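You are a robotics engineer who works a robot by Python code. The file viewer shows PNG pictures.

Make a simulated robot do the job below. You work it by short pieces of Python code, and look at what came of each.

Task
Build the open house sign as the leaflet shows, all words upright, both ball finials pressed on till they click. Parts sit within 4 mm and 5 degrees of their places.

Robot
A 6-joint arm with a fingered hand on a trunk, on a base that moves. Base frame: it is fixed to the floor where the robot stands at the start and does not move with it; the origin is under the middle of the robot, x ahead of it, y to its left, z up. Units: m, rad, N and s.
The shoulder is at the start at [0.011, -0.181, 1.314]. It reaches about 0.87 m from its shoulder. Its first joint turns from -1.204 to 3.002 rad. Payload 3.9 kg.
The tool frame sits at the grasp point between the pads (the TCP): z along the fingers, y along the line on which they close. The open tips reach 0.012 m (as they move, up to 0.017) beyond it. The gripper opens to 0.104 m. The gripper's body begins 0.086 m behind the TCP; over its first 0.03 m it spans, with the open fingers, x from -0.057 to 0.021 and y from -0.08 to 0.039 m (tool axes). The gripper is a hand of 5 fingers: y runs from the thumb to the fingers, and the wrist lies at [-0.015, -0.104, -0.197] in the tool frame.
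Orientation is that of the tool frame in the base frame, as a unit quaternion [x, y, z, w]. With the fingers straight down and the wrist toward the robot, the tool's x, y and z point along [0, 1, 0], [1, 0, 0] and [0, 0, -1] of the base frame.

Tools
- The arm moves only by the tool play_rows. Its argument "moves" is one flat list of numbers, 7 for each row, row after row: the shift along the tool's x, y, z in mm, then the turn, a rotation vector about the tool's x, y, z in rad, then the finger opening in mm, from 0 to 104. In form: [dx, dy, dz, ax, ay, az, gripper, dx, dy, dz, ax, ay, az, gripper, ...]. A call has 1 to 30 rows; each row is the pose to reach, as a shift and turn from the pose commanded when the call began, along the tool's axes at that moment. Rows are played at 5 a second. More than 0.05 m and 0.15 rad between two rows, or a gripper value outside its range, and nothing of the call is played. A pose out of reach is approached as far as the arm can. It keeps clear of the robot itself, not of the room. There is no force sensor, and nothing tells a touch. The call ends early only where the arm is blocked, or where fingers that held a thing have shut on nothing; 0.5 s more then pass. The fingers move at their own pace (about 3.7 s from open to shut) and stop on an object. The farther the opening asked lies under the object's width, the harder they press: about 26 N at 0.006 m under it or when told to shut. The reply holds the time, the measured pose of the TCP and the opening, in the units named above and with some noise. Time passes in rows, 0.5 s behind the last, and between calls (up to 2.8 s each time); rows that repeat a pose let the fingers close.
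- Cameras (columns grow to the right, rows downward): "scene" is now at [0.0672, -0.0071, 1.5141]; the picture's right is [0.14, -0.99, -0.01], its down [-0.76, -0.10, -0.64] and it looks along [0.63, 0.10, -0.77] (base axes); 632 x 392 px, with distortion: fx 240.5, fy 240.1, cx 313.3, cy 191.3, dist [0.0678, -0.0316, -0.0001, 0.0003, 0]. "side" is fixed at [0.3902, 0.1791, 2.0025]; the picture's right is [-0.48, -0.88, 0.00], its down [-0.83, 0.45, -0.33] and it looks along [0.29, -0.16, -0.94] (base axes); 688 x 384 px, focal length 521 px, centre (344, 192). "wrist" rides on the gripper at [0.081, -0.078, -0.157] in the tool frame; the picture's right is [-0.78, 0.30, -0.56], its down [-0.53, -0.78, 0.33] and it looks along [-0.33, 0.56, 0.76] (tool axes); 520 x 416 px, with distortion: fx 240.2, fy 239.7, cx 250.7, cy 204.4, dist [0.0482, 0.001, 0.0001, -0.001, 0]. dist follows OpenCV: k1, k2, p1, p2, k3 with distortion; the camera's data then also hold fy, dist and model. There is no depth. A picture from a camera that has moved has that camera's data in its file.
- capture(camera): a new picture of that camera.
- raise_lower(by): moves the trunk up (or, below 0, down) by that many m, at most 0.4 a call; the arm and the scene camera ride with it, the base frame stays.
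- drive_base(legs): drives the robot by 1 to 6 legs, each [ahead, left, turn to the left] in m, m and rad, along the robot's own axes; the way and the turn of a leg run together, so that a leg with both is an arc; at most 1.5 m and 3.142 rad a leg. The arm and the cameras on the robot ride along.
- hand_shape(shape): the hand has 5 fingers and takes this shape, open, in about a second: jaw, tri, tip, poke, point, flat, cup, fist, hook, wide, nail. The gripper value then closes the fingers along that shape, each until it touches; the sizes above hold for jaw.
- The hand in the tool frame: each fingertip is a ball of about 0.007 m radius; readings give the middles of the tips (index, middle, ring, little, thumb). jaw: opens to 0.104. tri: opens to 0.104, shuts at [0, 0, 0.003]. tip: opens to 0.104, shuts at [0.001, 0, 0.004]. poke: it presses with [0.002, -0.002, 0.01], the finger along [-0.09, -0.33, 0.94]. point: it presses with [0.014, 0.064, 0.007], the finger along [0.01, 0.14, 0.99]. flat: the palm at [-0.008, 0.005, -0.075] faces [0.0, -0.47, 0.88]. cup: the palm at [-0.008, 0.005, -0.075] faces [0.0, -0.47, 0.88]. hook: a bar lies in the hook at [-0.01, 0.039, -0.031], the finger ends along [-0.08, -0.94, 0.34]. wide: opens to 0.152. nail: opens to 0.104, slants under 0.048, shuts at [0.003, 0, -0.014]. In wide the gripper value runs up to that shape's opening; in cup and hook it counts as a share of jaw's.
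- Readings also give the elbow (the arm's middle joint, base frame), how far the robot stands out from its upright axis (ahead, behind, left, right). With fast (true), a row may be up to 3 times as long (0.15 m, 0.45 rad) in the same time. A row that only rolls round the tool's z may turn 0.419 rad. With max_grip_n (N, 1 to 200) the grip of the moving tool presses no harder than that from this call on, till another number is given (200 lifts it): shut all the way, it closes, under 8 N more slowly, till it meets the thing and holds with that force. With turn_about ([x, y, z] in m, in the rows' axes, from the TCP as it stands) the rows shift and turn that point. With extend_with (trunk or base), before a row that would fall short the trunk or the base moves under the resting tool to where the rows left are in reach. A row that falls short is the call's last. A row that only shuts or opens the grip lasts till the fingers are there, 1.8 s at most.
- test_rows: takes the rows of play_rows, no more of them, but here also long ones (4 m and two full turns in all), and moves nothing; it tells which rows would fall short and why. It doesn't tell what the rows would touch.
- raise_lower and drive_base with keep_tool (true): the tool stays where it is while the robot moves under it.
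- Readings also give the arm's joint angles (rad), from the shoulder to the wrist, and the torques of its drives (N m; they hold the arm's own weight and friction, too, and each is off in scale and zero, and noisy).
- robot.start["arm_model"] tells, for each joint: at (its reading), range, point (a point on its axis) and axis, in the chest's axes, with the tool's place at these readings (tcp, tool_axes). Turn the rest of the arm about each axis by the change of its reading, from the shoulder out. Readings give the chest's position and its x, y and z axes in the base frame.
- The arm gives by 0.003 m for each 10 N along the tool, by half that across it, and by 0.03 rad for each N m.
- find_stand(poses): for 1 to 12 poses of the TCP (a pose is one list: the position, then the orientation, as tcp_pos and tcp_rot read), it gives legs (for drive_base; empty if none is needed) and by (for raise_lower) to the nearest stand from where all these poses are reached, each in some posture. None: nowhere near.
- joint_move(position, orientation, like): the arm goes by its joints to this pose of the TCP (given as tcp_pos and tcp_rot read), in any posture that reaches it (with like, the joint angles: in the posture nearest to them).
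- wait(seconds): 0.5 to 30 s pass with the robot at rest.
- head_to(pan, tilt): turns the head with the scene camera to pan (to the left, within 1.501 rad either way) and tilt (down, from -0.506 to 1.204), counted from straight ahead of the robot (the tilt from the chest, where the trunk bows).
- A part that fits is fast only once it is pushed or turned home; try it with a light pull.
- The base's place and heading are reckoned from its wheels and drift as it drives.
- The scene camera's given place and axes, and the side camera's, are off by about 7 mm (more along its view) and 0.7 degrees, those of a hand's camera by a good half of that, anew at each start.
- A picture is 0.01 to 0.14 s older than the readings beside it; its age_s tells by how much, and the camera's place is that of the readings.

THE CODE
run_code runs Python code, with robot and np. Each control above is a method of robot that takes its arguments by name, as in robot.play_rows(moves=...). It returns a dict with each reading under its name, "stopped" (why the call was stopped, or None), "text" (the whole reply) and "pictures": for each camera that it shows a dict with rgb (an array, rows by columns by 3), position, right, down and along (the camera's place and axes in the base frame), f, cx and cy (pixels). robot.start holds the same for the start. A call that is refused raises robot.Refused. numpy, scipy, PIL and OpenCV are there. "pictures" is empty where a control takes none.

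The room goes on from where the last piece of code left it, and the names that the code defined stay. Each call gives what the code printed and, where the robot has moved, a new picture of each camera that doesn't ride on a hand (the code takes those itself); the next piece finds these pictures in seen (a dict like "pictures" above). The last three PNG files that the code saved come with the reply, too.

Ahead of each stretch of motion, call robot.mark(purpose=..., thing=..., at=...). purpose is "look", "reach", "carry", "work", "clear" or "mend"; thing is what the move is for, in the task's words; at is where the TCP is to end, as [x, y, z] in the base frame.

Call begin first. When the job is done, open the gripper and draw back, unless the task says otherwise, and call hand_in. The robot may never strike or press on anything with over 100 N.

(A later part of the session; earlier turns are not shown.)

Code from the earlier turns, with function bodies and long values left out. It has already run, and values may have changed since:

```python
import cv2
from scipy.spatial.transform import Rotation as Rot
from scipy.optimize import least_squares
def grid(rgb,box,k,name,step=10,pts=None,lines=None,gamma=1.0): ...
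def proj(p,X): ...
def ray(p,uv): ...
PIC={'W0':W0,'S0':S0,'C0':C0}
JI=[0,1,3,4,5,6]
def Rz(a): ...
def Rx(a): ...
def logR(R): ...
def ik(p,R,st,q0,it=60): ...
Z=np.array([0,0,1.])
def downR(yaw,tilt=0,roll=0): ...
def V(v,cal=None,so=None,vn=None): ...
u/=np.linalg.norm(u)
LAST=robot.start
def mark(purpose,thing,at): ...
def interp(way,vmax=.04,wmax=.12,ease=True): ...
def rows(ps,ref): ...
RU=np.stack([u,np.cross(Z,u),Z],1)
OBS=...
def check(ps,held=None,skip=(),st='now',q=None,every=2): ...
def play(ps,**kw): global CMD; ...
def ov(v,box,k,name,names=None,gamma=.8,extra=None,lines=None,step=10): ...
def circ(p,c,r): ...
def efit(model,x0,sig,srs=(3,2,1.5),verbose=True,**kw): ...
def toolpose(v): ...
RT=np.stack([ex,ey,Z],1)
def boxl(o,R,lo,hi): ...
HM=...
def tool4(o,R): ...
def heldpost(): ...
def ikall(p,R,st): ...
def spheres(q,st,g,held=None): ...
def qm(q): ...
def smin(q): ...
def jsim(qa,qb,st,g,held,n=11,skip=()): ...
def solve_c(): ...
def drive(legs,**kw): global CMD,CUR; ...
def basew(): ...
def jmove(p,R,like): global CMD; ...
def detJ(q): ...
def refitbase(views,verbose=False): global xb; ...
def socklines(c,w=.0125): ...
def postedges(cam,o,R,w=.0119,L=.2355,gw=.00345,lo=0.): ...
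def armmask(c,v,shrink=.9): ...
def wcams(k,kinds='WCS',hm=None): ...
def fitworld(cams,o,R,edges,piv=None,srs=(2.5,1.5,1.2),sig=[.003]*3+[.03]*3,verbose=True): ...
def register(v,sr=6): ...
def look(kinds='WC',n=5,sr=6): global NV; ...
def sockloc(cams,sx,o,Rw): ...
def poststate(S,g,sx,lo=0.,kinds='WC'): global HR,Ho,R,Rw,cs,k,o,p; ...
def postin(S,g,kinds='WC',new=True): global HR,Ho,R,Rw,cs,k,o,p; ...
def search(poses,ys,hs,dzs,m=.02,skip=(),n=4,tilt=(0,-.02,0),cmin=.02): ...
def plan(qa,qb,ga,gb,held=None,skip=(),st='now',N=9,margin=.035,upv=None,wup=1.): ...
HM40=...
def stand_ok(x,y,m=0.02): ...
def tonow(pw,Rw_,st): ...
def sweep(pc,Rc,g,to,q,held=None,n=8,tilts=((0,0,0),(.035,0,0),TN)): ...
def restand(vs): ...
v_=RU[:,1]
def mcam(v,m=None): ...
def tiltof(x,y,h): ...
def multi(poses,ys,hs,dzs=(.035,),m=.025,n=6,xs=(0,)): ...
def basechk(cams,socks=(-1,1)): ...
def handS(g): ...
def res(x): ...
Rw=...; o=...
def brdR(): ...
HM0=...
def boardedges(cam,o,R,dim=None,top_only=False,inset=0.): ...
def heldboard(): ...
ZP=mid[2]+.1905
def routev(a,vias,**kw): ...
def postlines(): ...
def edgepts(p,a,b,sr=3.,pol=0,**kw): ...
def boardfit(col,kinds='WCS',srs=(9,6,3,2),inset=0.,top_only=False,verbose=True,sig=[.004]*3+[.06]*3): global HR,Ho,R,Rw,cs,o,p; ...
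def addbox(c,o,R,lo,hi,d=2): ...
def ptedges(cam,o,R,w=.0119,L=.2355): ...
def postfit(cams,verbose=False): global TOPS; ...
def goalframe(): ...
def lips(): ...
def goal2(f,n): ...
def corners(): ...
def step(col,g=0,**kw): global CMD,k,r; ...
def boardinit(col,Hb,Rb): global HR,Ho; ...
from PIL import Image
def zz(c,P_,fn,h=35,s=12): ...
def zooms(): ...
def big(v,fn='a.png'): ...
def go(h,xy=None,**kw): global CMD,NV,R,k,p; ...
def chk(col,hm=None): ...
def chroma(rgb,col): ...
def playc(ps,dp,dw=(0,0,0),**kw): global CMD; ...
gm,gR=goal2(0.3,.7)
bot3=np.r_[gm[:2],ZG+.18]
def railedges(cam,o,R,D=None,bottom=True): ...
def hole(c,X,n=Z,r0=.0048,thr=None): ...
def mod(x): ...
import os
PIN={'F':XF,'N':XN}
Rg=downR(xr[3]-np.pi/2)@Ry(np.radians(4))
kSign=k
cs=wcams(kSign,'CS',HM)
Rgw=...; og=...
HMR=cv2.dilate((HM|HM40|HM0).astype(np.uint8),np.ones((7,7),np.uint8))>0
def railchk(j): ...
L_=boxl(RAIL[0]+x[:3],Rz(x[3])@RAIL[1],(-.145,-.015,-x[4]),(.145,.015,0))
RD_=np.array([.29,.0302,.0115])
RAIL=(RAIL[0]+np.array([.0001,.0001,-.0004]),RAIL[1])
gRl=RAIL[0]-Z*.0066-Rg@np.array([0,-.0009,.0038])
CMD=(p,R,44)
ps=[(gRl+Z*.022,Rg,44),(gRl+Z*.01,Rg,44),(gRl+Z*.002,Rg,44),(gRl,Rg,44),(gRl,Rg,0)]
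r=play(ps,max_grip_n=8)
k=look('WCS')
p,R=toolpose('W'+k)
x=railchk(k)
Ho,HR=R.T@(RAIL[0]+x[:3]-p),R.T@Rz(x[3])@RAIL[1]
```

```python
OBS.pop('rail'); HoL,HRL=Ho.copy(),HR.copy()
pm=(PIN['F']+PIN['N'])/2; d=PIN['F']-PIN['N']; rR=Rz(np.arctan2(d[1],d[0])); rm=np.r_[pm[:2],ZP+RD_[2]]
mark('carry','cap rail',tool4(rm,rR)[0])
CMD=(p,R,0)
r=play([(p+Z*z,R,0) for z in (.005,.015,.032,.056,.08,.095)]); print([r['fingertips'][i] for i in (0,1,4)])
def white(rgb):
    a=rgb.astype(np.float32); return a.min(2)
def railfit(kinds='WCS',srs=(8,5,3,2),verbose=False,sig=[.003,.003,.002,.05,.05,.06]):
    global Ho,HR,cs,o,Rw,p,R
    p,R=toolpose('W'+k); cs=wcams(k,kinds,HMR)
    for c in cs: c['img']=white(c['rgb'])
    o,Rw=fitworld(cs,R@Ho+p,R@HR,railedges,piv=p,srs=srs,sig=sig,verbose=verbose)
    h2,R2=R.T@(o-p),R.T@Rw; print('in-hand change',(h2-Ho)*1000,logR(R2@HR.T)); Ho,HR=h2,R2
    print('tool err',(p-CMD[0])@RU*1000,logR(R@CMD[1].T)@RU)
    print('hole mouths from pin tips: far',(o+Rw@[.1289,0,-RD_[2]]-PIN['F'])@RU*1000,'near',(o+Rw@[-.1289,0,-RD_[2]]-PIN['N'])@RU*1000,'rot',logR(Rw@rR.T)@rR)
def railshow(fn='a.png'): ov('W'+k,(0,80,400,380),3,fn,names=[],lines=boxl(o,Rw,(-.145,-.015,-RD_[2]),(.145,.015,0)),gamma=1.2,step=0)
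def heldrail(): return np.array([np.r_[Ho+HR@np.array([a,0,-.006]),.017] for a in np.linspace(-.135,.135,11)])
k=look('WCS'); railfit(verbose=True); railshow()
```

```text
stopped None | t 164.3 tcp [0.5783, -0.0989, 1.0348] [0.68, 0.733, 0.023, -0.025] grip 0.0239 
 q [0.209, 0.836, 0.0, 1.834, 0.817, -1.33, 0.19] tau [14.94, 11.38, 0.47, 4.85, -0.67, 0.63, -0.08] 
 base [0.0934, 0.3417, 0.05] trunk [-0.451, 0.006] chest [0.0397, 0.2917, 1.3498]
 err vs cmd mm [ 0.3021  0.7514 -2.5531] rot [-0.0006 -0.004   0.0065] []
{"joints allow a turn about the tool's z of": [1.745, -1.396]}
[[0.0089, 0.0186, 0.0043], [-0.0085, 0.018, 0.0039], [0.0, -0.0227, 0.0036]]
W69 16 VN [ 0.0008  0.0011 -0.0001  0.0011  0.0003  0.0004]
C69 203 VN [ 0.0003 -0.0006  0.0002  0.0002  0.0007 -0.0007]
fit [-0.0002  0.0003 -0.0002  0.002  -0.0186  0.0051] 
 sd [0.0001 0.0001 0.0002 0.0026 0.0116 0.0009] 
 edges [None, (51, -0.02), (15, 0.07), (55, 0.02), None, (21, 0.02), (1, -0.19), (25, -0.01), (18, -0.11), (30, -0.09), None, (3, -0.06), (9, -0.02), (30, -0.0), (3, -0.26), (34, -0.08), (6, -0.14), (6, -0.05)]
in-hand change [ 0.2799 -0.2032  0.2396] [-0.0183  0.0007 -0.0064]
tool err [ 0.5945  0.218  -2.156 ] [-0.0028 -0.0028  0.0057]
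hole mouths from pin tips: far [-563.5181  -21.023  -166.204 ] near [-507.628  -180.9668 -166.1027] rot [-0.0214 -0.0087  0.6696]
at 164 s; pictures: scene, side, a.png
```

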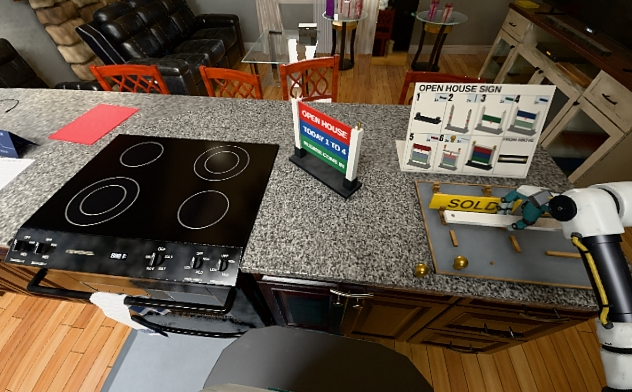

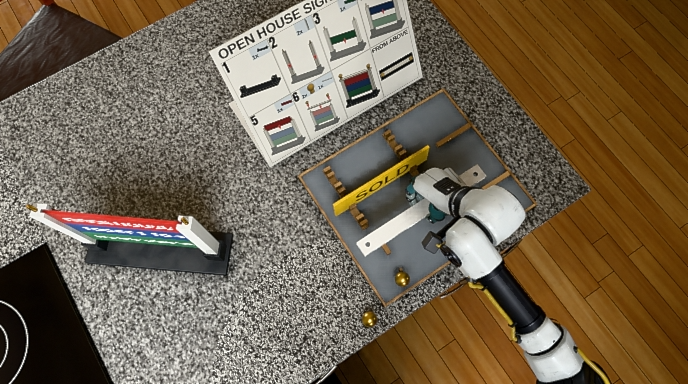

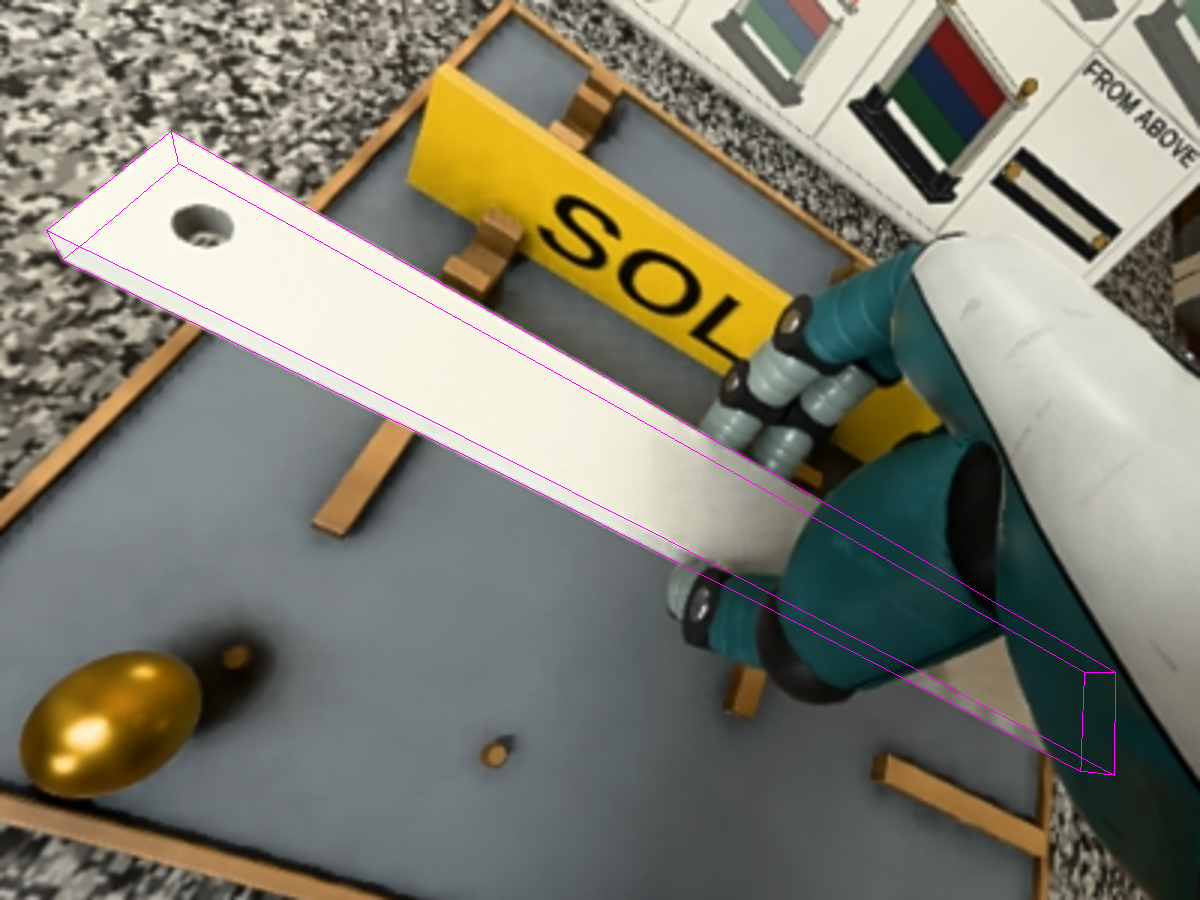

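```python
def gold(rgb):
    a=rgb.astype(np.float32); return (a[...,0]-a[...,2])/(a[...,0]+a[...,2]+25)*200
def ballpts(c,X,r,sr=3.,img=None,n=48,mask=None):
    g=gold(c['rgb']) if img is None else img; d=X-c['position']; D=np.linalg.norm(d); d/=D; a=np.cross(d,[0.1,0.2,1]); a/=np.linalg.norm(a); b=np.cross(d,a)
    re=r/np.sqrt(1-(r/D)**2); c0=proj(c,X[None])[0]; out=[]; H,W_=g.shape; mask=c.get('mask') if mask is None else mask
    for t in np.linspace(0,2*np.pi,n,endpoint=False):
        q=proj(c,(X+re*(np.cos(t)*a+np.sin(t)*b))[None])[0]; e=(q-c0)/np.linalg.norm(q-c0); ss=np.arange(-sr-1,sr+1.01,.25); uv=(q+ss[:,None]*e).astype(np.float32)
        if uv.min()<1 or uv[:,0].max()>W_-2 or uv[:,1].max()>H-2: continue
        if mask is not None and mask[uv[:,1].round().astype(int),uv[:,0].round().astype(int)].any(): continue
        s=cv2.remap(g,uv[None,:,0],uv[None,:,1],cv2.INTER_LINEAR)[0]; ds=-(s[4:]-s[:-4]); i=ds.argmax()
        if ds[i]<12: continue
        w=np.clip(ds-ds[i]*.5,0,None); w[np.abs(np.arange(len(w))-i)>6]=0; out.append(q+e*(w@ss[2:-2])/w.sum())
    return np.array(out).reshape(-1,2)
def ballfit(cams,X,r=.015,srs=(4,2,1.5),sr_r=.002,sig=.01,verbose=True):
    x0=np.r_[X,r]; x=x0.copy()
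    for sr in srs:
        D_=[]
        for c in cams:
            q=ballpts(c,x[:3],x[3],sr); D_.append(ray(c,q) if len(q) else np.zeros((0,3)))
        def res(x,full=False):
            rr=[]
            for c,d in zip(cams,D_):
                v=x[:3]-c['position']; D=np.linalg.norm(v); rr.append((np.arccos(np.clip(d@v/D/np.linalg.norm(d,axis=1),-1,1))-np.arcsin(x[3]/D))*c['f']/.3)
            return rr if full else np.concatenate(rr+[(x[:3]-x0[:3])/sig,[(x[3]-x0[3])/sr_r]])
        x=least_squares(res,x,x_scale=.001,loss='cauchy',f_scale=1.5).x
    if verbose: print('ball',x,[(len(a),round(float(np.median(np.abs(a)))*.3,2)) if len(a) else None for a in res(x,True)])
    return x
B1=ballfit([mcam(v) for v in ('W66','W69','W67','C47','C66','S58','S0')],np.array([.484,-.004,.953]))
B2=ballfit([mcam(v) for v in ('C47','C66','C58','S58','S0')],np.array([.448,.092,.943]),r=B1[3],sr_r=.0002)
vis=[]
for v in PIC:
    try: c=V(v)
    except Exception: continue
    for n,B in (('1',B1),('2',B2)):
        d=B[:3]-c['position']; q=proj(c,B[None,:3])[0]; H,W_=c['rgb'].shape[:2]
        if d@c['along']>0.5*np.linalg.norm(d) and 15<q[0]<W_-15 and 15<q[1]<H-15 and v[0]=='W' and not HMR[int(q[1]),int(q[0])]: vis.append((v,n,round(np.linalg.norm(d),2),round(np.degrees(np.arccos(-d[2]/np.linalg.norm(d))))))
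print(vis)
```

```text
ball [ 0.4858 -0.0035  0.9491  0.0147] [(48, 0.09), (48, 0.11), (30, 0.2), (48, 0.24), (48, 0.26), (48, 0.43), (48, 0.57)]
ball [0.4498 0.0929 0.94   0.0141] [(48, 0.27), (48, 0.26), (48, 0.26), (48, 0.2), (48, 0.29)]
[('W15', '1', np.float64(0.46), 53), ('W15', '2', np.float64(0.55), 59), ('W16', '1', np.float64(0.43), 60), ('W16', '2', np.float64(0.53), 65), ('W17', '1', np.float64(0.41), 65), ('W17', '2', np.float64(0.51), 69), ('W19', '1', np.float64(0.6), 72), ('W19', '2', np.float64(0.54), 69), ('W20', '1', np.float64(0.6), 73), ('W20', '2', np.float64(0.54), 70), ('W21', '1', np.float64(0.59), 74), ('W21', '2', np.float64(0.54), 71), ('W22', '1', np.float64(0.58), 77), ('W22', '2', np.float64(0.52), 75), ('W23', '1', np.float64(0.58), 78), ('W23', '2', np.float64(0.52), 75), ('W25', '1', np.float64(0.28), 51), ('W35', '2', np.float64(0.69), 50), ('W38', '2', np.float64(0.69), 51), ('W39', '2', np.float64(0.69), 51), ('W66', '1', np.float64(0.26), 7), ('W67', '1', np.float64(0.19), 9), ('W69', '1', np.float64(0.25), 7)]
at 164 s; pictures: none, as the robot has not moved
```

```python
def tile(items,h,s,fn,nc=3,gamma=.8):
    ims=[]
    for c,X,ls in items:
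        x,y=proj(c,X[None])[0]; H,W_=c['rgb'].shape[:2]; x=int(np.clip(x,h,W_-h)); y=int(np.clip(y,h,H-h))
        grid(c['rgb'],(x-h,y-h,x+h,y+h),s,'t.png',step=0,lines=ls,gamma=gamma); ims.append(np.array(Image.open('t.png')))
    os.remove('t.png')
    while len(ims)%nc: ims.append(ims[0]*0)
    Image.fromarray(np.vstack([np.hstack(ims[i:i+nc]) for i in range(0,len(ims),nc)])).save(fn)
def ring(c,X,r,n=Z):
    a=np.cross(n,[1,0,0.]); a/=np.linalg.norm(a); b=np.cross(n,a); t=np.linspace(0,2*np.pi,25)[:,None]; return proj(c,X+r*(np.cos(t)*a+np.sin(t)*b))
its=[(V(v),B[:3]-Z*.005,None) for v,B in (('W25',B1),('W17',B1),('W16',B1),('W17',B2),('W22',B2),('W22',B1))]
tile(its,26,8,'a.png',gamma=.6)
its=[(V(v),B[:3]-Z*.005,[circ(V(v),B[:3],.0145),ring(V(v),B[:3]-Z*.026,.007)]) for v,B in (('W25',B1),('W17',B1),('W16',B1),('W17',B2),('W22',B2),('W22',B1))]
tile(its,26,8,'b.png',gamma=.6)
grid(PIC['W59']['rgb'],(285,30,335,80),16,'c.png',step=5)
```

```text
at 164 s; pictures: a.png, b.png, c.png
```

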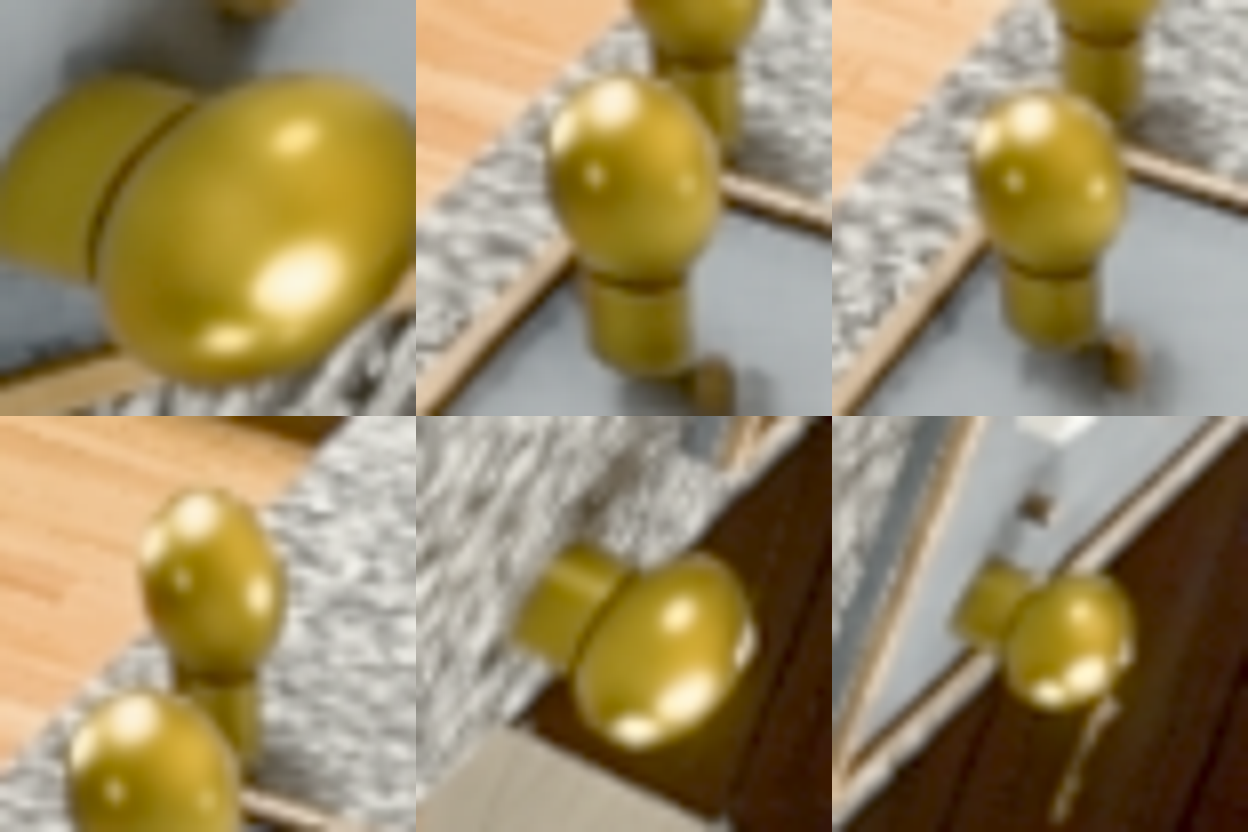

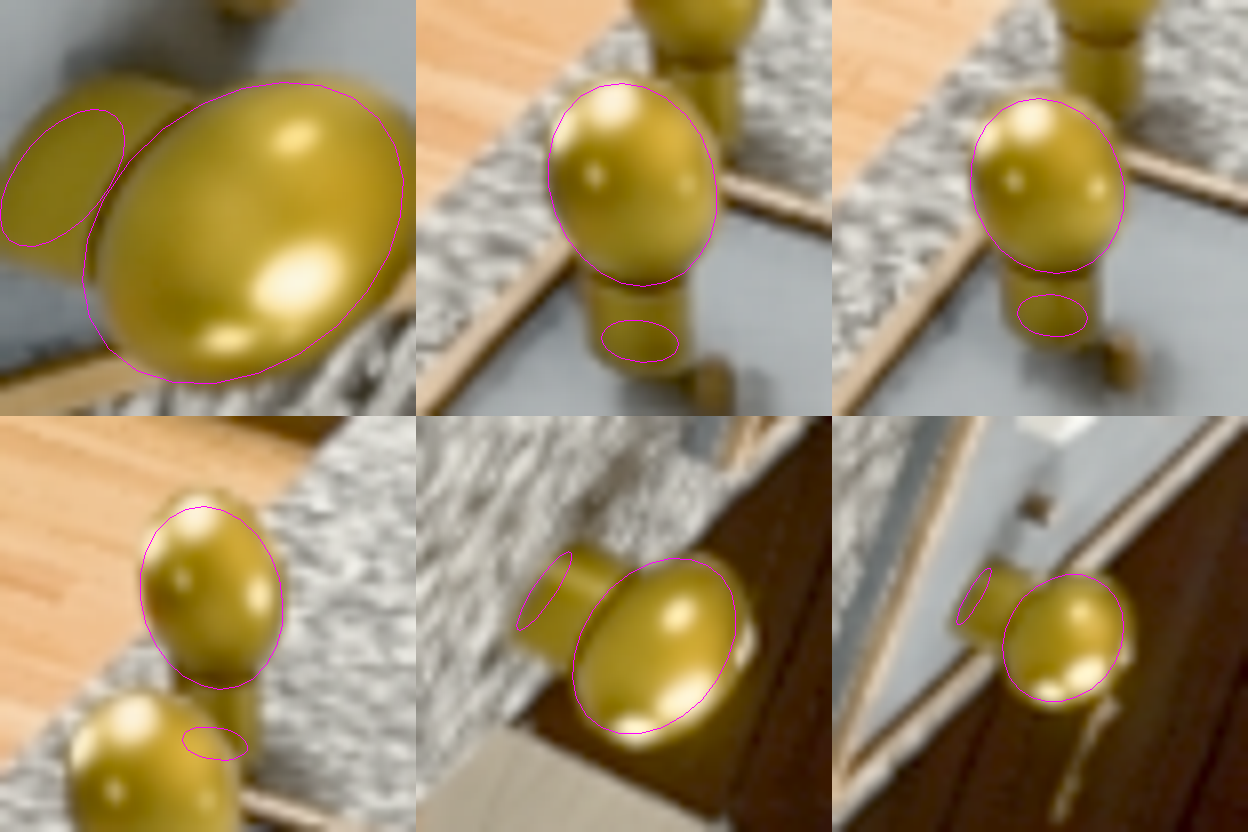

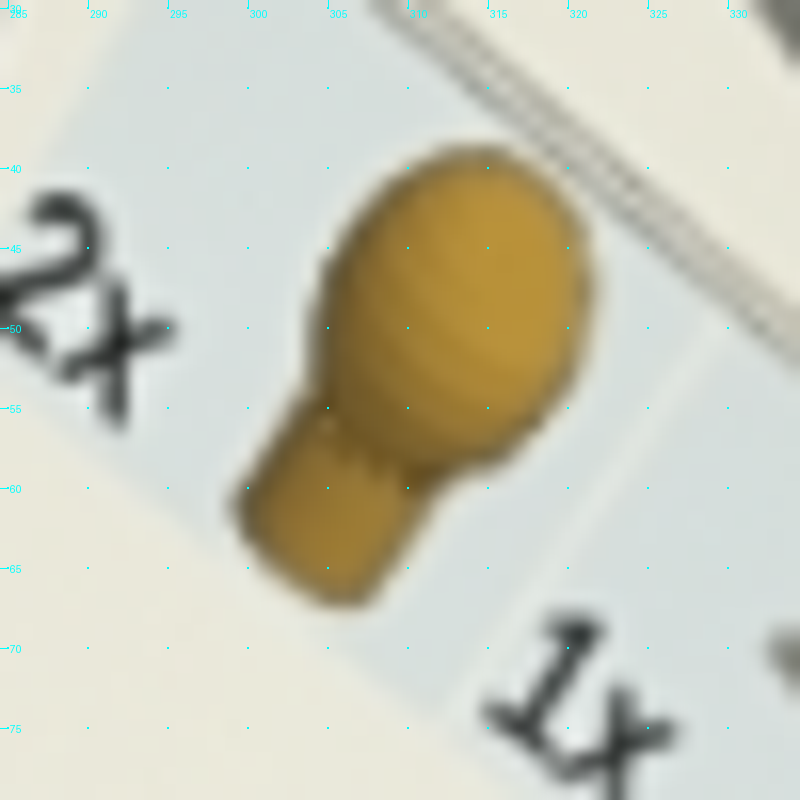

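```python
B1=np.array([.4856,-.0035,.9508]); B2=np.array([.4495,.0929,.9422])
b=basew()
def best_yaw(st,X,dzs,yaws,roll=0,q0s=([.4,.9,0,1.8,.5,-1.3,0.5],[1.1,0,0,1.,-.3,-1.6,.6])):
    out=[]
    for yw in yaws:
        Rt=downR(np.radians(yw))@Rx(np.radians(roll)); bq=(-9,None)
        for q0 in q0s:
            sc=9; q=q0
            for dz in dzs:
                q,e,_=ik(X+Z*dz,Rt,st,q,it=40); sc=min(sc,qm(q) if e<5e-4 and detJ(q)<0 and q[5]<0 else -e-.001)
                if sc<0: break
            if sc>bq[0]: bq=(sc,q)
            if sc>0: break
        out.append((bq[0],yw,bq[1]))
    return max(out,key=lambda a:a[0])
for h in (8,12,16,20,24,28,33):
    st=(b[0],b[1],np.radians(h),.035,tiltof(b[0],b[1],np.radians(h)))
    for roll in (0,10):
        s=f'{h} r{roll}'
        for n,X,dzs,yaws in (('b1',B1+Z*.004,(0,.04),range(-130,11,20)),('b2',B2+Z*.004,(0,.04),range(-130,11,20)),('N',PIN['N']+Z*.018,(0,.04),range(-30,61,20)),('F',PIN['F']+Z*.018,(0,.04),range(0,61,15))):
            sc,yw,q=best_yaw(st,X,dzs,yaws,roll); s+=f' | {n} {sc:.2f} y{yw} {np.round(q[JI],1).tolist() if sc>0 else ""}'
        print(s)
```

```text
8 r0 | b1 0.21 y-30 [-0.2, 0.5, 2.3, 0.0, -1.6, 0.9] | b2 0.19 y-30 [-0.1, -0.2, 2.3, -0.5, -1.6, 0.4] | N 0.16 y30 [1.1, -0.2, 1.3, 0.0, -1.8, -0.2] | F -0.10 y30 
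8 r10 | b1 0.23 y-30 [-0.1, 0.7, 2.3, 0.3, -1.8, 1.0] | b2 0.15 y-10 [-0.1, 0.1, 2.4, -0.1, -1.8, 0.3] | N 0.12 y10 [1.2, -0.3, 1.1, -0.2, -1.9, 0.1] | F -0.15 y15 
12 r0 | b1 0.16 y-50 [-0.2, 0.5, 2.3, -0.2, -1.9, 1.1] | b2 0.21 y-50 [-0.1, -0.2, 2.3, -0.8, -1.7, 0.7] | N 0.16 y10 [1.1, -0.2, 1.4, -0.3, -1.8, 0.0] | F -0.09 y15 
12 r10 | b1 0.09 y-50 [-0.2, 0.7, 2.3, 0.2, -1.9, 1.4] | b2 0.11 y-30 [-0.1, 0.1, 2.4, -0.3, -1.9, 0.6] | N 0.08 y-10 [1.2, -0.3, 1.1, -0.4, -1.9, 0.4] | F -0.13 y15 
16 r0 | b1 0.16 y-50 [-0.3, 0.7, 2.4, 0.0, -1.8, 1.5] | b2 0.19 y-50 [-0.2, -0.1, 2.3, -0.7, -1.8, 0.8] | N 0.14 y-10 [1.1, -0.2, 1.4, -0.5, -1.9, 0.3] | F -0.07 y15 
16 r10 | b1 -0.01 y-50  | b2 0.08 y-30 [-0.2, 0.2, 2.4, -0.2, -1.9, 0.8] | N 0.03 y-10 [1.2, -0.2, 1.2, -0.4, -2.0, 0.4] | F -0.11 y15 
20 r0 | b1 -0.03 y-70  | b2 0.15 y-50 [-0.2, 0.1, 2.4, -0.6, -1.8, 1.0] | N 0.10 y-10 [1.0, -0.1, 1.5, -0.5, -1.9, 0.3] | F -0.06 y15 
20 r10 | b1 -0.02 y-90  | b2 0.03 y-30 [-0.4, 0.5, 2.5, 0.0, -1.9, 1.1] | N -0.01 y-10  | F -0.09 y15 
24 r0 | b1 -0.03 y-70  | b2 0.10 y-50 [-0.3, 0.2, 2.4, -0.5, -1.9, 1.2] | N 0.06 y-10 [1.0, -0.0, 1.5, -0.4, -1.9, 0.3] | F -0.05 y15 
24 r10 | b1 -0.01 y-110  | b2 -0.00 y-30  | N -0.01 y30  | F -0.08 y15 
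28 r0 | b1 -0.00 y-90  | b2 0.06 y-50 [-0.5, 0.5, 2.4, -0.3, -1.9, 1.5] | N 0.03 y50 [1.0, 0.4, 1.6, 0.6, -2.0, -0.2] | F -0.04 y15 
28 r10 | b1 -0.06 y-110  | b2 -0.01 y-70  | N -0.01 y10  | F -0.08 y30 
33 r0 | b1 -0.06 y-110  | b2 -0.01 y-30  | N 0.07 y50 [0.9, 0.6, 1.7, 0.8, -1.9, -0.1] | F -0.03 y15 
33 r10 | b1 -0.11 y-70  | b2 -0.01 y-70  | N -0.01 y50  | F -0.06 y0
at 164 s; pictures: none, as the robot has not moved
```

```python
import time; t0=time.time()
for y in (.35,.42,.49):
  x=.2
  while not stand_ok(x,y,.012): x-=.002
  for h in (0,8,16,24,32,42):
    st=(x,y,np.radians(h),.035,tiltof(x,y,np.radians(h)))
    for roll in (-15,-30):
        s=f'{x:.3f} {y} {h} r{roll} {np.round(st[4][:2],2)}'
        for n,X,dzs,yaws in (('b1',B1+Z*.004,(0,.04),range(-110,-9,20)),('b2',B2+Z*.004,(0,.04),range(-110,-9,20)),('N',PIN['N']+Z*.018,(0,.04),range(-30,31,20)),('F',PIN['F']+Z*.018,(0,.04),range(0,46,15))):
            sc,yw,q=best_yaw(st,X,dzs,yaws,roll,q0s=([.2,.5,0,2.,0,-1.3,1.],) if n[0]=='b' else ([1.1,0,0,1.,-.3,-1.6,.6],)); s+=f' | {n} {sc:.2f} y{yw}'
        print(s)
print(time.time()-t0)
```

```text
0.092 0.35 0 r-15 [ 0.03 -0.01] | b1 0.32 y-30 | b2 0.15 y-10 | N 0.04 y30 | F -0.13 y45
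0.092 0.35 0 r-30 [ 0.03 -0.01] | b1 0.38 y-30 | b2 0.13 y-10 | N 0.03 y30 | F -0.10 y45
0.092 0.35 8 r-15 [ 0.03 -0.01] | b1 0.35 y-50 | b2 0.08 y-10 | N 0.18 y30 | F -0.07 y30
0.092 0.35 8 r-30 [ 0.03 -0.01] | b1 0.42 y-50 | b2 0.17 y-10 | N 0.19 y30 | F -0.03 y30
0.092 0.35 16 r-15 [ 0.04 -0.01] | b1 0.24 y-50 | b2 0.13 y-30 | N 0.23 y30 | F -0.03 y30
0.092 0.35 16 r-30 [ 0.04 -0.01] | b1 0.38 y-70 | b2 0.20 y-30 | N 0.39 y30 | F 0.12 y30
0.092 0.35 24 r-15 [ 0.03 -0.02] | b1 0.10 y-50 | b2 0.21 y-50 | N 0.29 y-10 | F -0.01 y30
0.092 0.35 24 r-30 [ 0.03 -0.02] | b1 0.31 y-50 | b2 0.27 y-50 | N 0.49 y30 | F 0.36 y45
0.092 0.35 32 r-15 [ 0.02 -0.03] | b1 -0.02 y-50 | b2 0.17 y-50 | N 0.33 y30 | F 0.21 y15
0.092 0.35 32 r-30 [ 0.02 -0.03] | b1 0.22 y-50 | b2 0.31 y-50 | N 0.47 y-10 | F 0.47 y30
0.092 0.35 42 r-15 [-0.01 -0.03] | b1 -0.08 y-70 | b2 -0.01 y-50 | N 0.09 y-10 | F 0.52 y15
0.092 0.35 42 r-30 [-0.01 -0.03] | b1 -0.04 y-70 | b2 0.24 y-50 | N 0.30 y-10 | F 0.71 y30
0.086 0.42 0 r-15 [ 0.01 -0.03] | b1 0.57 y-50 | b2 0.33 y-50 | N 0.31 y30 | F -0.07 y15
0.086 0.42 0 r-30 [ 0.01 -0.03] | b1 0.63 y-50 | b2 0.40 y-30 | N 0.36 y30 | F -0.04 y15
0.086 0.42 8 r-15 [ 0.01 -0.03] | b1 0.43 y-50 | b2 0.38 y-50 | N 0.36 y30 | F -0.04 y15
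0.086 0.42 8 r-30 [ 0.01 -0.03] | b1 0.55 y-50 | b2 0.43 y-50 | N 0.56 y30 | F -0.02 y30
0.086 0.42 16 r-15 [ 0.01 -0.03] | b1 0.19 y-70 | b2 0.29 y-50 | N 0.35 y-10 | F -0.02 y15
0.086 0.42 16 r-30 [ 0.01 -0.03] | b1 0.37 y-50 | b2 0.40 y-50 | N 0.65 y30 | F 0.30 y30
0.086 0.42 24 r-15 [ 0.02 -0.03] | b1 -0.01 y-90 | b2 0.19 y-50 | N 0.37 y30 | F 0.17 y15
0.086 0.42 24 r-30 [ 0.02 -0.03] | b1 0.15 y-70 | b2 0.33 y-50 | N 0.52 y-10 | F 0.44 y30
0.086 0.42 32 r-15 [ 0.02 -0.03] | b1 -0.03 y-110 | b2 -0.01 y-50 | N 0.29 y10 | F 0.42 y15
0.086 0.42 32 r-30 [ 0.02 -0.03] | b1 -0.01 y-70 | b2 0.27 y-50 | N 0.41 y-10 | F 0.61 y30
0.086 0.42 42 r-15 [-0.01 -0.03] | b1 -0.12 y-110 | b2 -0.04 y-70 | N -0.01 y-30 | F 0.58 y15
0.086 0.42 42 r-30 [-0.01 -0.03] | b1 -0.03 y-110 | b2 -0.05 y-70 | N 0.14 y-30 | F 0.73 y15
0.066 0.49 0 r-15 [ 0.   -0.03] | b1 0.63 y-50 | b2 0.54 y-50 | N 0.47 y30 | F -0.07 y0
0.066 0.49 0 r-30 [ 0.   -0.03] | b1 0.69 y-70 | b2 0.57 y-50 | N 0.56 y30 | F -0.04 y15
0.066 0.49 8 r-15 [ 0.01 -0.03] | b1 0.40 y-70 | b2 0.43 y-50 | N 0.44 y10 | F -0.04 y15
0.066 0.49 8 r-30 [ 0.01 -0.03] | b1 0.54 y-70 | b2 0.52 y-50 | N 0.69 y30 | F -0.01 y15
0.066 0.49 16 r-15 [ 0.01 -0.03] | b1 0.17 y-70 | b2 0.19 y-50 | N 0.41 y30 | F -0.02 y15
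0.066 0.49 16 r-30 [ 0.01 -0.03] | b1 0.38 y-70 | b2 0.44 y-50 | N 0.67 y10 | F 0.34 y15
0.066 0.49 24 r-15 [ 0.02 -0.03] | b1 -0.02 y-90 | b2 0.08 y-70 | N 0.47 y30 | F 0.20 y15
0.066 0.49 24 r-30 [ 0.02 -0.03] | b1 0.01 y-90 | b2 0.24 y-50 | N 0.54 y-10 | F 0.49 y30
0.066 0.49 32 r-15 [ 0.01 -0.03] | b1 -0.03 y-110 | b2 -0.00 y-90 | N 0.30 y-10 | F 0.45 y15
0.066 0.49 32 r-30 [ 0.01 -0.03] | b1 -0.02 y-70 | b2 0.02 y-70 | N 0.34 y-30 | F 0.69 y15
0.066 0.49 42 r-15 [-0.01 -0.03] | b1 -0.14 y-110 | b2 -0.11 y-70 | N -0.06 y-30 | F 0.54 y0
0.066 0.49 42 r-30 [-0.01 -0.03] | b1 -0.02 y-110 | b2 -0.05 y-110 | N -0.04 y-30 | F 0.68 y0
2.7371580600738525
at 164 s; pictures: none, as the robot has not moved
```

```python
b=basew(); to=(b[0],b[1],np.radians(27)); CMD=(p,R,0)
sweep(p,R,24,to,np.array(LAST['joint angles']),heldrail(),tilts=(tiltof(*b),tiltof(*to)))
```

```text
[0.095 0.349] [ 0.578 -0.095  1.034] | e0 q2 0.90 q6 -1.28 0.076 ball1 | e0 q2 0.88 q6 -1.28 0.076 ball1
[0.095 0.349] [ 0.604 -0.065  1.034] | e0 q2 0.89 q6 -1.29 0.062 yel | e0 q2 0.88 q6 -1.28 0.062 yel
[0.095 0.349] [ 0.629 -0.033  1.034] | e0 q2 0.88 q6 -1.29 0.037 yel | e0 q2 0.87 q6 -1.28 0.037 yel
[0.095 0.349] [0.651 0.    1.034] | e0 q2 0.87 q6 -1.30 0.024 yel | e0 q2 0.87 q6 -1.28 0.024 yel
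[0.095 0.349] [0.671 0.035 1.034] | e0 q2 0.86 q6 -1.30 0.024 yel | e0 q2 0.86 q6 -1.28 0.024 yel
[0.095 0.349] [0.689 0.07  1.034] | e0 q2 0.85 q6 -1.30 0.028 yel | e0 q2 0.86 q6 -1.28 0.028 yel
[0.095 0.349] [0.705 0.107 1.034] | e0 q2 0.85 q6 -1.31 0.047 yel | e0 q2 0.86 q6 -1.28 0.047 yel
[0.095 0.349] [0.719 0.145 1.034] | e0 q2 0.84 q6 -1.31 0.050 postN | e0 q2 0.85 q6 -1.28 0.050 postN
at 164 s; pictures: none, as the robot has not moved
```

```python
go(26.5)
railfit(); CMD=(p,R,0)
OBS['pinF']=(PIN['F']-Z*.013,RU,np.array([.004,.004,.013])); OBS['pinN']=(PIN['N']-Z*.013,RU,np.array([.004,.004,.013]))
topR=rm+Z*.0256
ps=routev(CMD,[(*tool4(topR+.03*Z-v_*.035,rR),0),(*tool4(topR+.022*Z,rR),0)],qb=[1.25,-.2,0,.8,-.6,-1.62,1.05],held=heldrail(),N=12,upv=HR[:,2],wup=2.,margin=.045,vmax=.033)
print(len(ps)); q=check(ps,heldrail(),every=1); print(robot.test_rows(moves=rows(ps,CMD))['text'])
```

```text
stopped None | t 166.6 tcp [0.7131, 0.1357, 1.0364] [0.516, 0.856, 0.018, -0.029] grip 0.0237 
 q [0.255, 0.812, 0.0, 1.724, 0.831, -1.309, 0.113] tau [16.86, 10.84, 0.36, 4.35, -0.73, 0.5, -0.12] 
 base [0.0903, 0.3396, 0.46] trunk [-0.451, 0.006] chest [0.0412, 0.2883, 1.3521]
 chest z axis [-0.0168, -0.0285, 0.9995]
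W70 203 (array([0.0022, 0.0016]), np.float64(0.9170337915420532))
C70 201 (array([-0.0018, -0.0001]), np.float64(0.8717173337936401))
stand 9 [ 0.0022  0.0061 -0.0008  0.0002  0.0009 -0.0023] {'W70': (199, array([-0.0006,  0.0002,  0.0008, -0.0014,  0.0025, -0.0005])), 'C70': (202, array([ 0.0002, -0.    , -0.0002,  0.0013,  0.0001, -0.0003]))} [0.0925 0.3457 0.4577]
tool [0.7148 0.1392 1.0353]
in-hand change [0.328  0.523  0.2335] [ 0.0181  0.0271 -0.0034]
tool err [0. 0. 0.] [0. 0. 0.]
hole mouths from pin tips: far [-334.8896   31.2526 -162.7239] near [-196.1114 -197.0212 -168.3818] rot [ 0.005  -0.0258  1.0893]
18
0 [0.722 0.129 1.036] [ 0.24  0.84  1.73  0.82 -1.3   0.15] err 0.0000 clear 0.050 postN 25
1 [0.739 0.111 1.04 ] [ 0.29  0.83  1.67  0.75 -1.32  0.18] err 0.0000 clear 0.045 postN 25
2 [0.759 0.095 1.045] [ 0.36  0.79  1.59  0.66 -1.34  0.22] err 0.0000 clear 0.043 postN 25
3 [0.778 0.09  1.053] [ 0.45  0.74  1.5   0.55 -1.37  0.27] err 0.0000 clear 0.051 postN 25
4 [0.798 0.098 1.062] [ 0.55  0.65  1.42  0.41 -1.4   0.33] err 0.0000 clear 0.067 postN 25
5 [0.816 0.116 1.075] [ 0.67  0.55  1.32  0.24 -1.43  0.39] err 0.0000 clear 0.073 leaf 5
6 [0.829 0.14  1.09 ] [ 0.77  0.46  1.23  0.09 -1.45  0.45] err 0.0000 clear 0.071 leaf 5
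7 [0.838 0.166 1.106] [ 0.86  0.38  1.15 -0.04 -1.47  0.51] err 0.0000 clear 0.064 pinN 27
8 [0.844 0.193 1.122] [ 0.94  0.31  1.07 -0.15 -1.48  0.57] err 0.0000 clear 0.064 pinN 27
9 [0.848 0.22  1.138] [ 1.01  0.24  0.99 -0.24 -1.49  0.63] err 0.0000 clear 0.065 pinN 31
10 [0.85  0.247 1.154] [ 1.08  0.18  0.9  -0.33 -1.5   0.7 ] err 0.0000 clear 0.076 pinN 31
11 [0.849 0.274 1.17 ] [ 1.15  0.13  0.82 -0.4  -1.51  0.77] err 0.0000 clear 0.077 pinN 10
12 [0.846 0.302 1.186] [ 1.21  0.07  0.74 -0.46 -1.52  0.84] err 0.0000 clear 0.067 postF 25
13 [0.84  0.329 1.201] [ 1.27  0.02  0.65 -0.51 -1.53  0.91] err 0.0000 clear 0.052 postF 25
14 [0.833 0.356 1.216] [ 1.33 -0.03  0.57 -0.55 -1.55  0.98] err 0.0001 clear 0.039 pinF 25
15 [0.823 0.383 1.23 ] [ 1.39 -0.08  0.48 -0.59 -1.56  1.05] err 0.0001 clear 0.030 pinF 25
16 [0.804 0.397 1.226] [ 1.31 -0.12  0.63 -0.61 -1.63  1.04] err 0.0001 clear 0.014 pinF 25
17 [0.794 0.404 1.223] [ 1.28 -0.14  0.69 -0.63 -1.66  1.04] err 0.0000 clear 0.010 pinF 25
every row is in reach
fingertips at the last pose, as now bent (base frame): [[0.814, 0.399, 1.217], [0.804, 0.385, 1.216], [0.775, 0.382, 1.285], [0.767, 0.372, 1.29], [0.776, 0.414, 1.218]]
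at 167 s; pictures: scene, side
```

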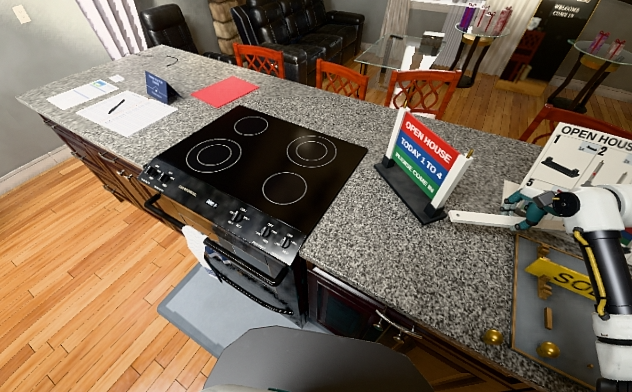

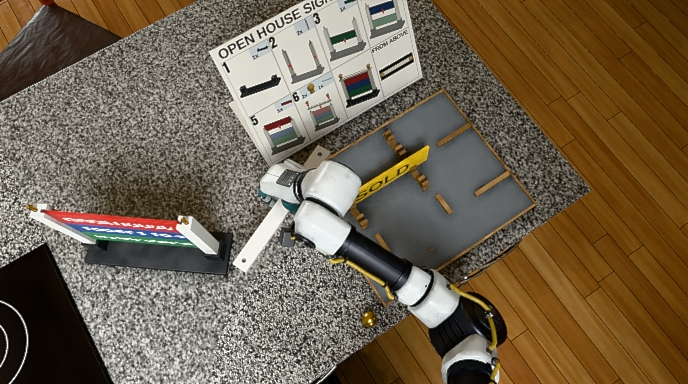

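```python
railfit(verbose=True,srs=(3,2)); railshow()
def plen(ps): return np.linalg.norm(np.diff(np.array([CMD[0]]+[a[0] for a in ps]),axis=0),axis=1).sum()
print(plen(ps))
a=tool4(topR+.022*Z,rR)
def slerp(A,B,f): return A@Rot.from_rotvec(f*logR(A.T@B)).as_matrix()
def bez(P_,A,B,g0,g1,n=40,fr=lambda t:t):
    from math import comb
    m=len(P_)-1
    return [(sum(comb(m,i)*t**i*(1-t)**(m-i)*P_[i] for i in range(m+1)),slerp(A,B,fr(t)),g0+t*(g1-g0)) for t in np.linspace(0,1,n)]
way=bez([p,p+Z*.16+np.array([.03,0,0]),a[0]-u*.2-v_*.07+Z*.035,a[0]],R,a[1],0,0)
ps2=interp(way,vmax=.033); print(len(ps2),plen(ps2)); q=check(ps2,heldrail(),every=1); print(robot.test_rows(moves=rows(ps2,CMD))['text'])
```

```text
fit [ 0.     -0.     -0.     -0.0002  0.0009  0.0001] 
 sd [0.0002 0.0001 0.0003 0.0077 0.0136 0.0016] 
 edges [None, (51, 0.03), (11, -0.22), (50, -0.12), None, (20, -0.03), (3, 0.08), (24, 0.09), (11, 0.37), (28, -0.08), None, (3, -0.16), (10, 0.2), (32, 0.17), (1, 0.93), (18, 0.63), (5, -0.24), (6, 0.1)]
in-hand change [-0.0099  0.0064  0.0096] [ 0.0009  0.0002 -0.    ]
tool err [0. 0. 0.] [0. 0. 0.]
hole mouths from pin tips: far [-334.9047   31.2521 -162.705 ] near [-196.1104 -197.0285 -168.4211] rot [ 0.0059 -0.0255  1.0893]
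0.4905584381798379
14 0.40571001810237034
0 [0.717 0.139 1.048] [ 0.24  0.85  1.77  0.83 -1.32  0.18] err 0.0000 clear 0.049 postN 25
1 [0.722 0.141 1.074] [ 0.3   0.84  1.79  0.79 -1.4   0.25] err 0.0000 clear 0.036 postN 25
2 [0.727 0.144 1.106] [ 0.39  0.8   1.81  0.72 -1.51  0.32] err 0.0001 clear 0.018 postN 25
3 [0.732 0.152 1.137] [ 0.5   0.73  1.81  0.61 -1.65  0.37] err 0.0001 clear -0.001 postN 25
4 [0.737 0.165 1.167] [ 0.62  0.61  1.78  0.44 -1.78  0.4 ] err 0.0001 clear -0.018 postN 25
5 [0.743 0.184 1.193] [ 0.75  0.47  1.73  0.23 -1.88  0.4 ] err 0.0001 clear -0.001 pinN 24
6 [0.749 0.21  1.212] [ 0.85  0.34  1.64  0.01 -1.92  0.41] err 0.0001 clear 0.019 pinN 23
7 [0.755 0.24  1.224] [ 0.93  0.21  1.53 -0.18 -1.91  0.45] err 0.0001 clear 0.032 pinN 22
8 [0.762 0.271 1.23 ] [ 0.99  0.11  1.42 -0.34 -1.88  0.52] err 0.0001 clear 0.038 pinN 21
9 [0.769 0.303 1.232] [ 1.05  0.03  1.28 -0.45 -1.83  0.61] err 0.0000 clear 0.035 pinN 19
10 [0.776 0.335 1.231] [ 1.11 -0.03  1.13 -0.53 -1.79  0.72] err 0.0000 clear 0.028 pinN 18
11 [0.784 0.367 1.228] [ 1.17 -0.09  0.96 -0.59 -1.74  0.85] err 0.0001 clear 0.020 pinN 17
12 [0.79  0.392 1.225] [ 1.24 -0.12  0.79 -0.62 -1.69  0.97] err 0.0001 clear 0.013 pinF 25
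13 [0.794 0.404 1.223] [ 1.28 -0.14  0.69 -0.63 -1.66  1.04] err 0.0000 clear 0.010 pinF 25
every row is in reach
fingertips at the last pose, as now bent (base frame): [[0.814, 0.399, 1.217], [0.804, 0.385, 1.216], [0.775, 0.382, 1.285], [0.767, 0.372, 1.29], [0.776, 0.414, 1.218]]
at 167 s; pictures: scene, side, a.png
```

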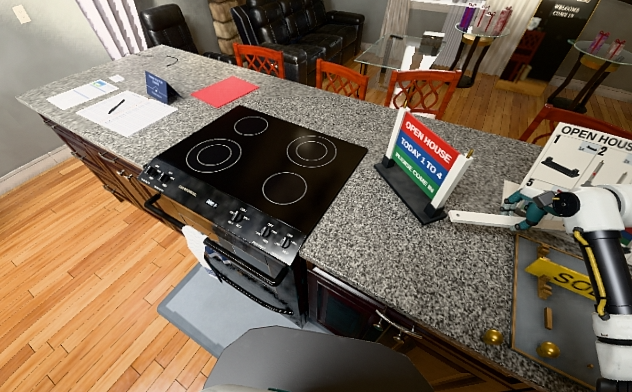

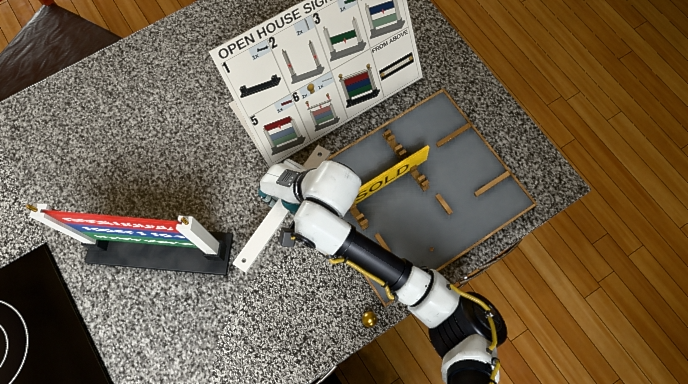

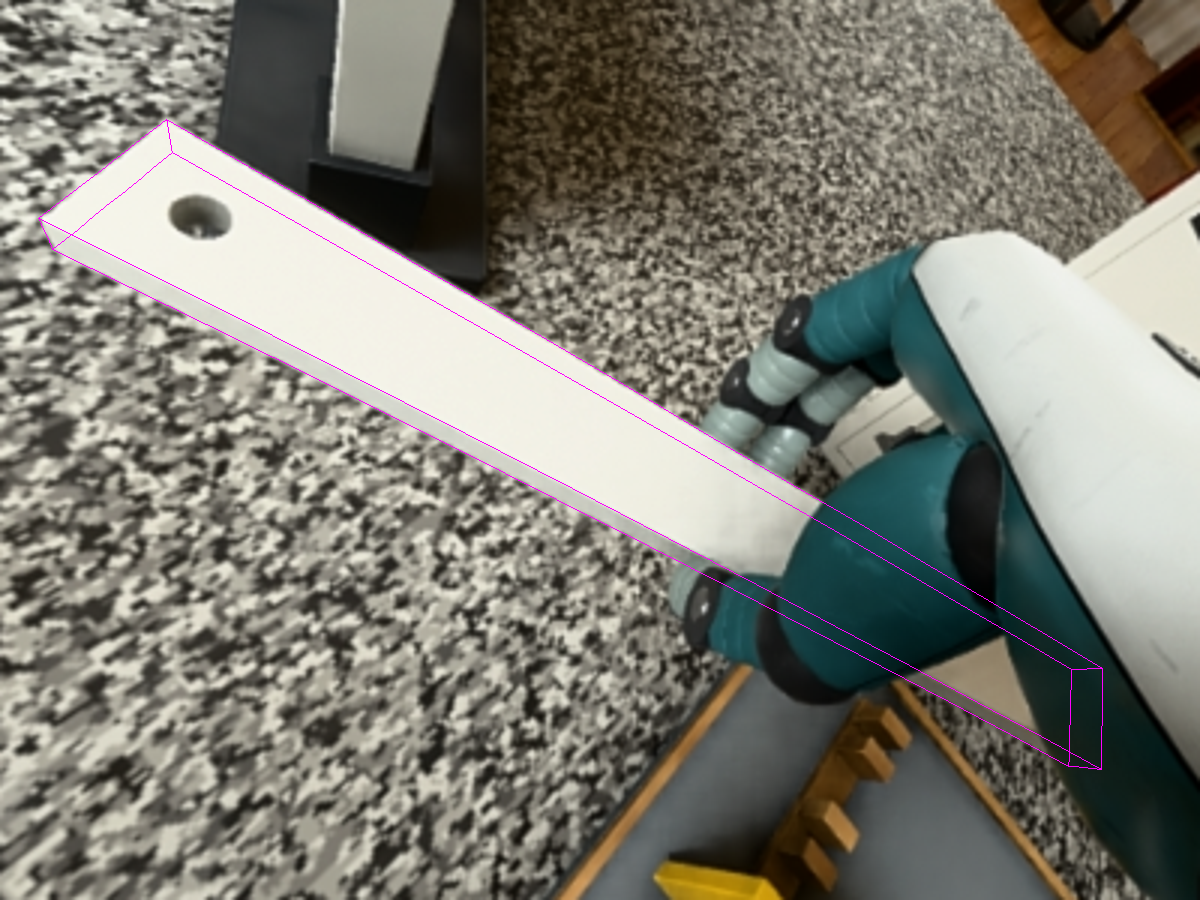

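```python
ps=routev(CMD,[(*tool4(topR+.033*Z-v_*.035,rR),0),(*tool4(topR+.028*Z,rR),0)],qb=[1.25,-.2,0,.8,-.6,-1.62,1.05],held=heldrail(),N=12,upv=HR[:,2],wup=2.,margin=.045,vmax=.033)
t_=robot.test_rows(moves=rows(ps,CMD))['text']; assert t_.startswith('every')
r=playc(ps,(-.001,.001,.009),(.010,-.012,-.003)); print([r['fingertips'][i] for i in (0,1,4)])
k=look('WCS'); railfit(verbose=True); railshow()
def rzoom():
    L=lambda c:[proj(c,np.linspace(a,b,8)) for a,b in boxl(o,Rw,(-.145,-.015,-RD_[2]),(.145,.015,0))]+[ring(c,o+Rw[:,0]*s*.1289,.00465) for s in (-1,1)]
    tile([(cs[0],PIN['F']+Z*.01,None),(cs[0],PIN['N'],None),(cs[1],PIN['N'],L(cs[1])),(cs[2],PIN['N'],L(cs[2])),(cs[2],PIN['F'],L(cs[2])),(cs[1],PIN['N'],None)],35,6,'b.png',gamma=1.1)
rzoom()
```

```text
stopped None | t 170.7 tcp [0.7897, 0.4026, 1.2294] [0.884, 0.467, 0.017, -0.013] grip 0.0237 
 q [1.321, -0.129, 0.0, 0.616, -0.613, -1.637, 1.051] tau [31.44, -1.69, 0.54, 5.79, -1.13, 0.35, -0.17] 
 base [0.0902, 0.3396, 0.46] trunk [-0.451, 0.006] chest [0.0425, 0.2923, 1.3514]
 err vs cmd mm [ 0.4185  1.7507 -9.9491] rot [-0.0079  0.0147  0.0067] []
{"joints allow a turn about the tool's z of": [0.524, -2.094]}
[[0.0088, 0.0189, 0.0031], [-0.0089, 0.0191, 0.0052], [0.0013, -0.0218, 0.0029]]
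W71 198 VN [ 0.0004  0.002  -0.001  -0.0003 -0.0018  0.0005]
C71 106 VN [-0.0004 -0.0001 -0.0003  0.001   0.0004 -0.0005]
fit [-0.0001 -0.0003  0.0001  0.0008  0.0051 -0.0098] 
 sd [0.0001 0.0001 0.0002 0.0072 0.0098 0.0007] 
 edges [None, (51, 0.01), (16, -0.14), (55, 0.01), None, (20, -0.08), (22, 0.01), None, (13, -0.09), None, (3, 0.34), None, (34, 0.2), (11, -0.19), (43, -0.03), (1, 1.46), (5, 0.22), (1, 0.37)]
in-hand change [-0.301   0.1557 -0.1036] [ 0.0043 -0.0021  0.01  ]
tool err [ 1.5538  1.6851 -0.1827] [0.0045 0.0002 0.0043]
hole mouths from pin tips: far [ 1.1996  0.9241 27.461 ] near [ 1.2306  2.3452 28.4515] rot [ 0.0092  0.0023 -0.0055]
at 171 s; pictures: scene, side, a.png, b.png
```

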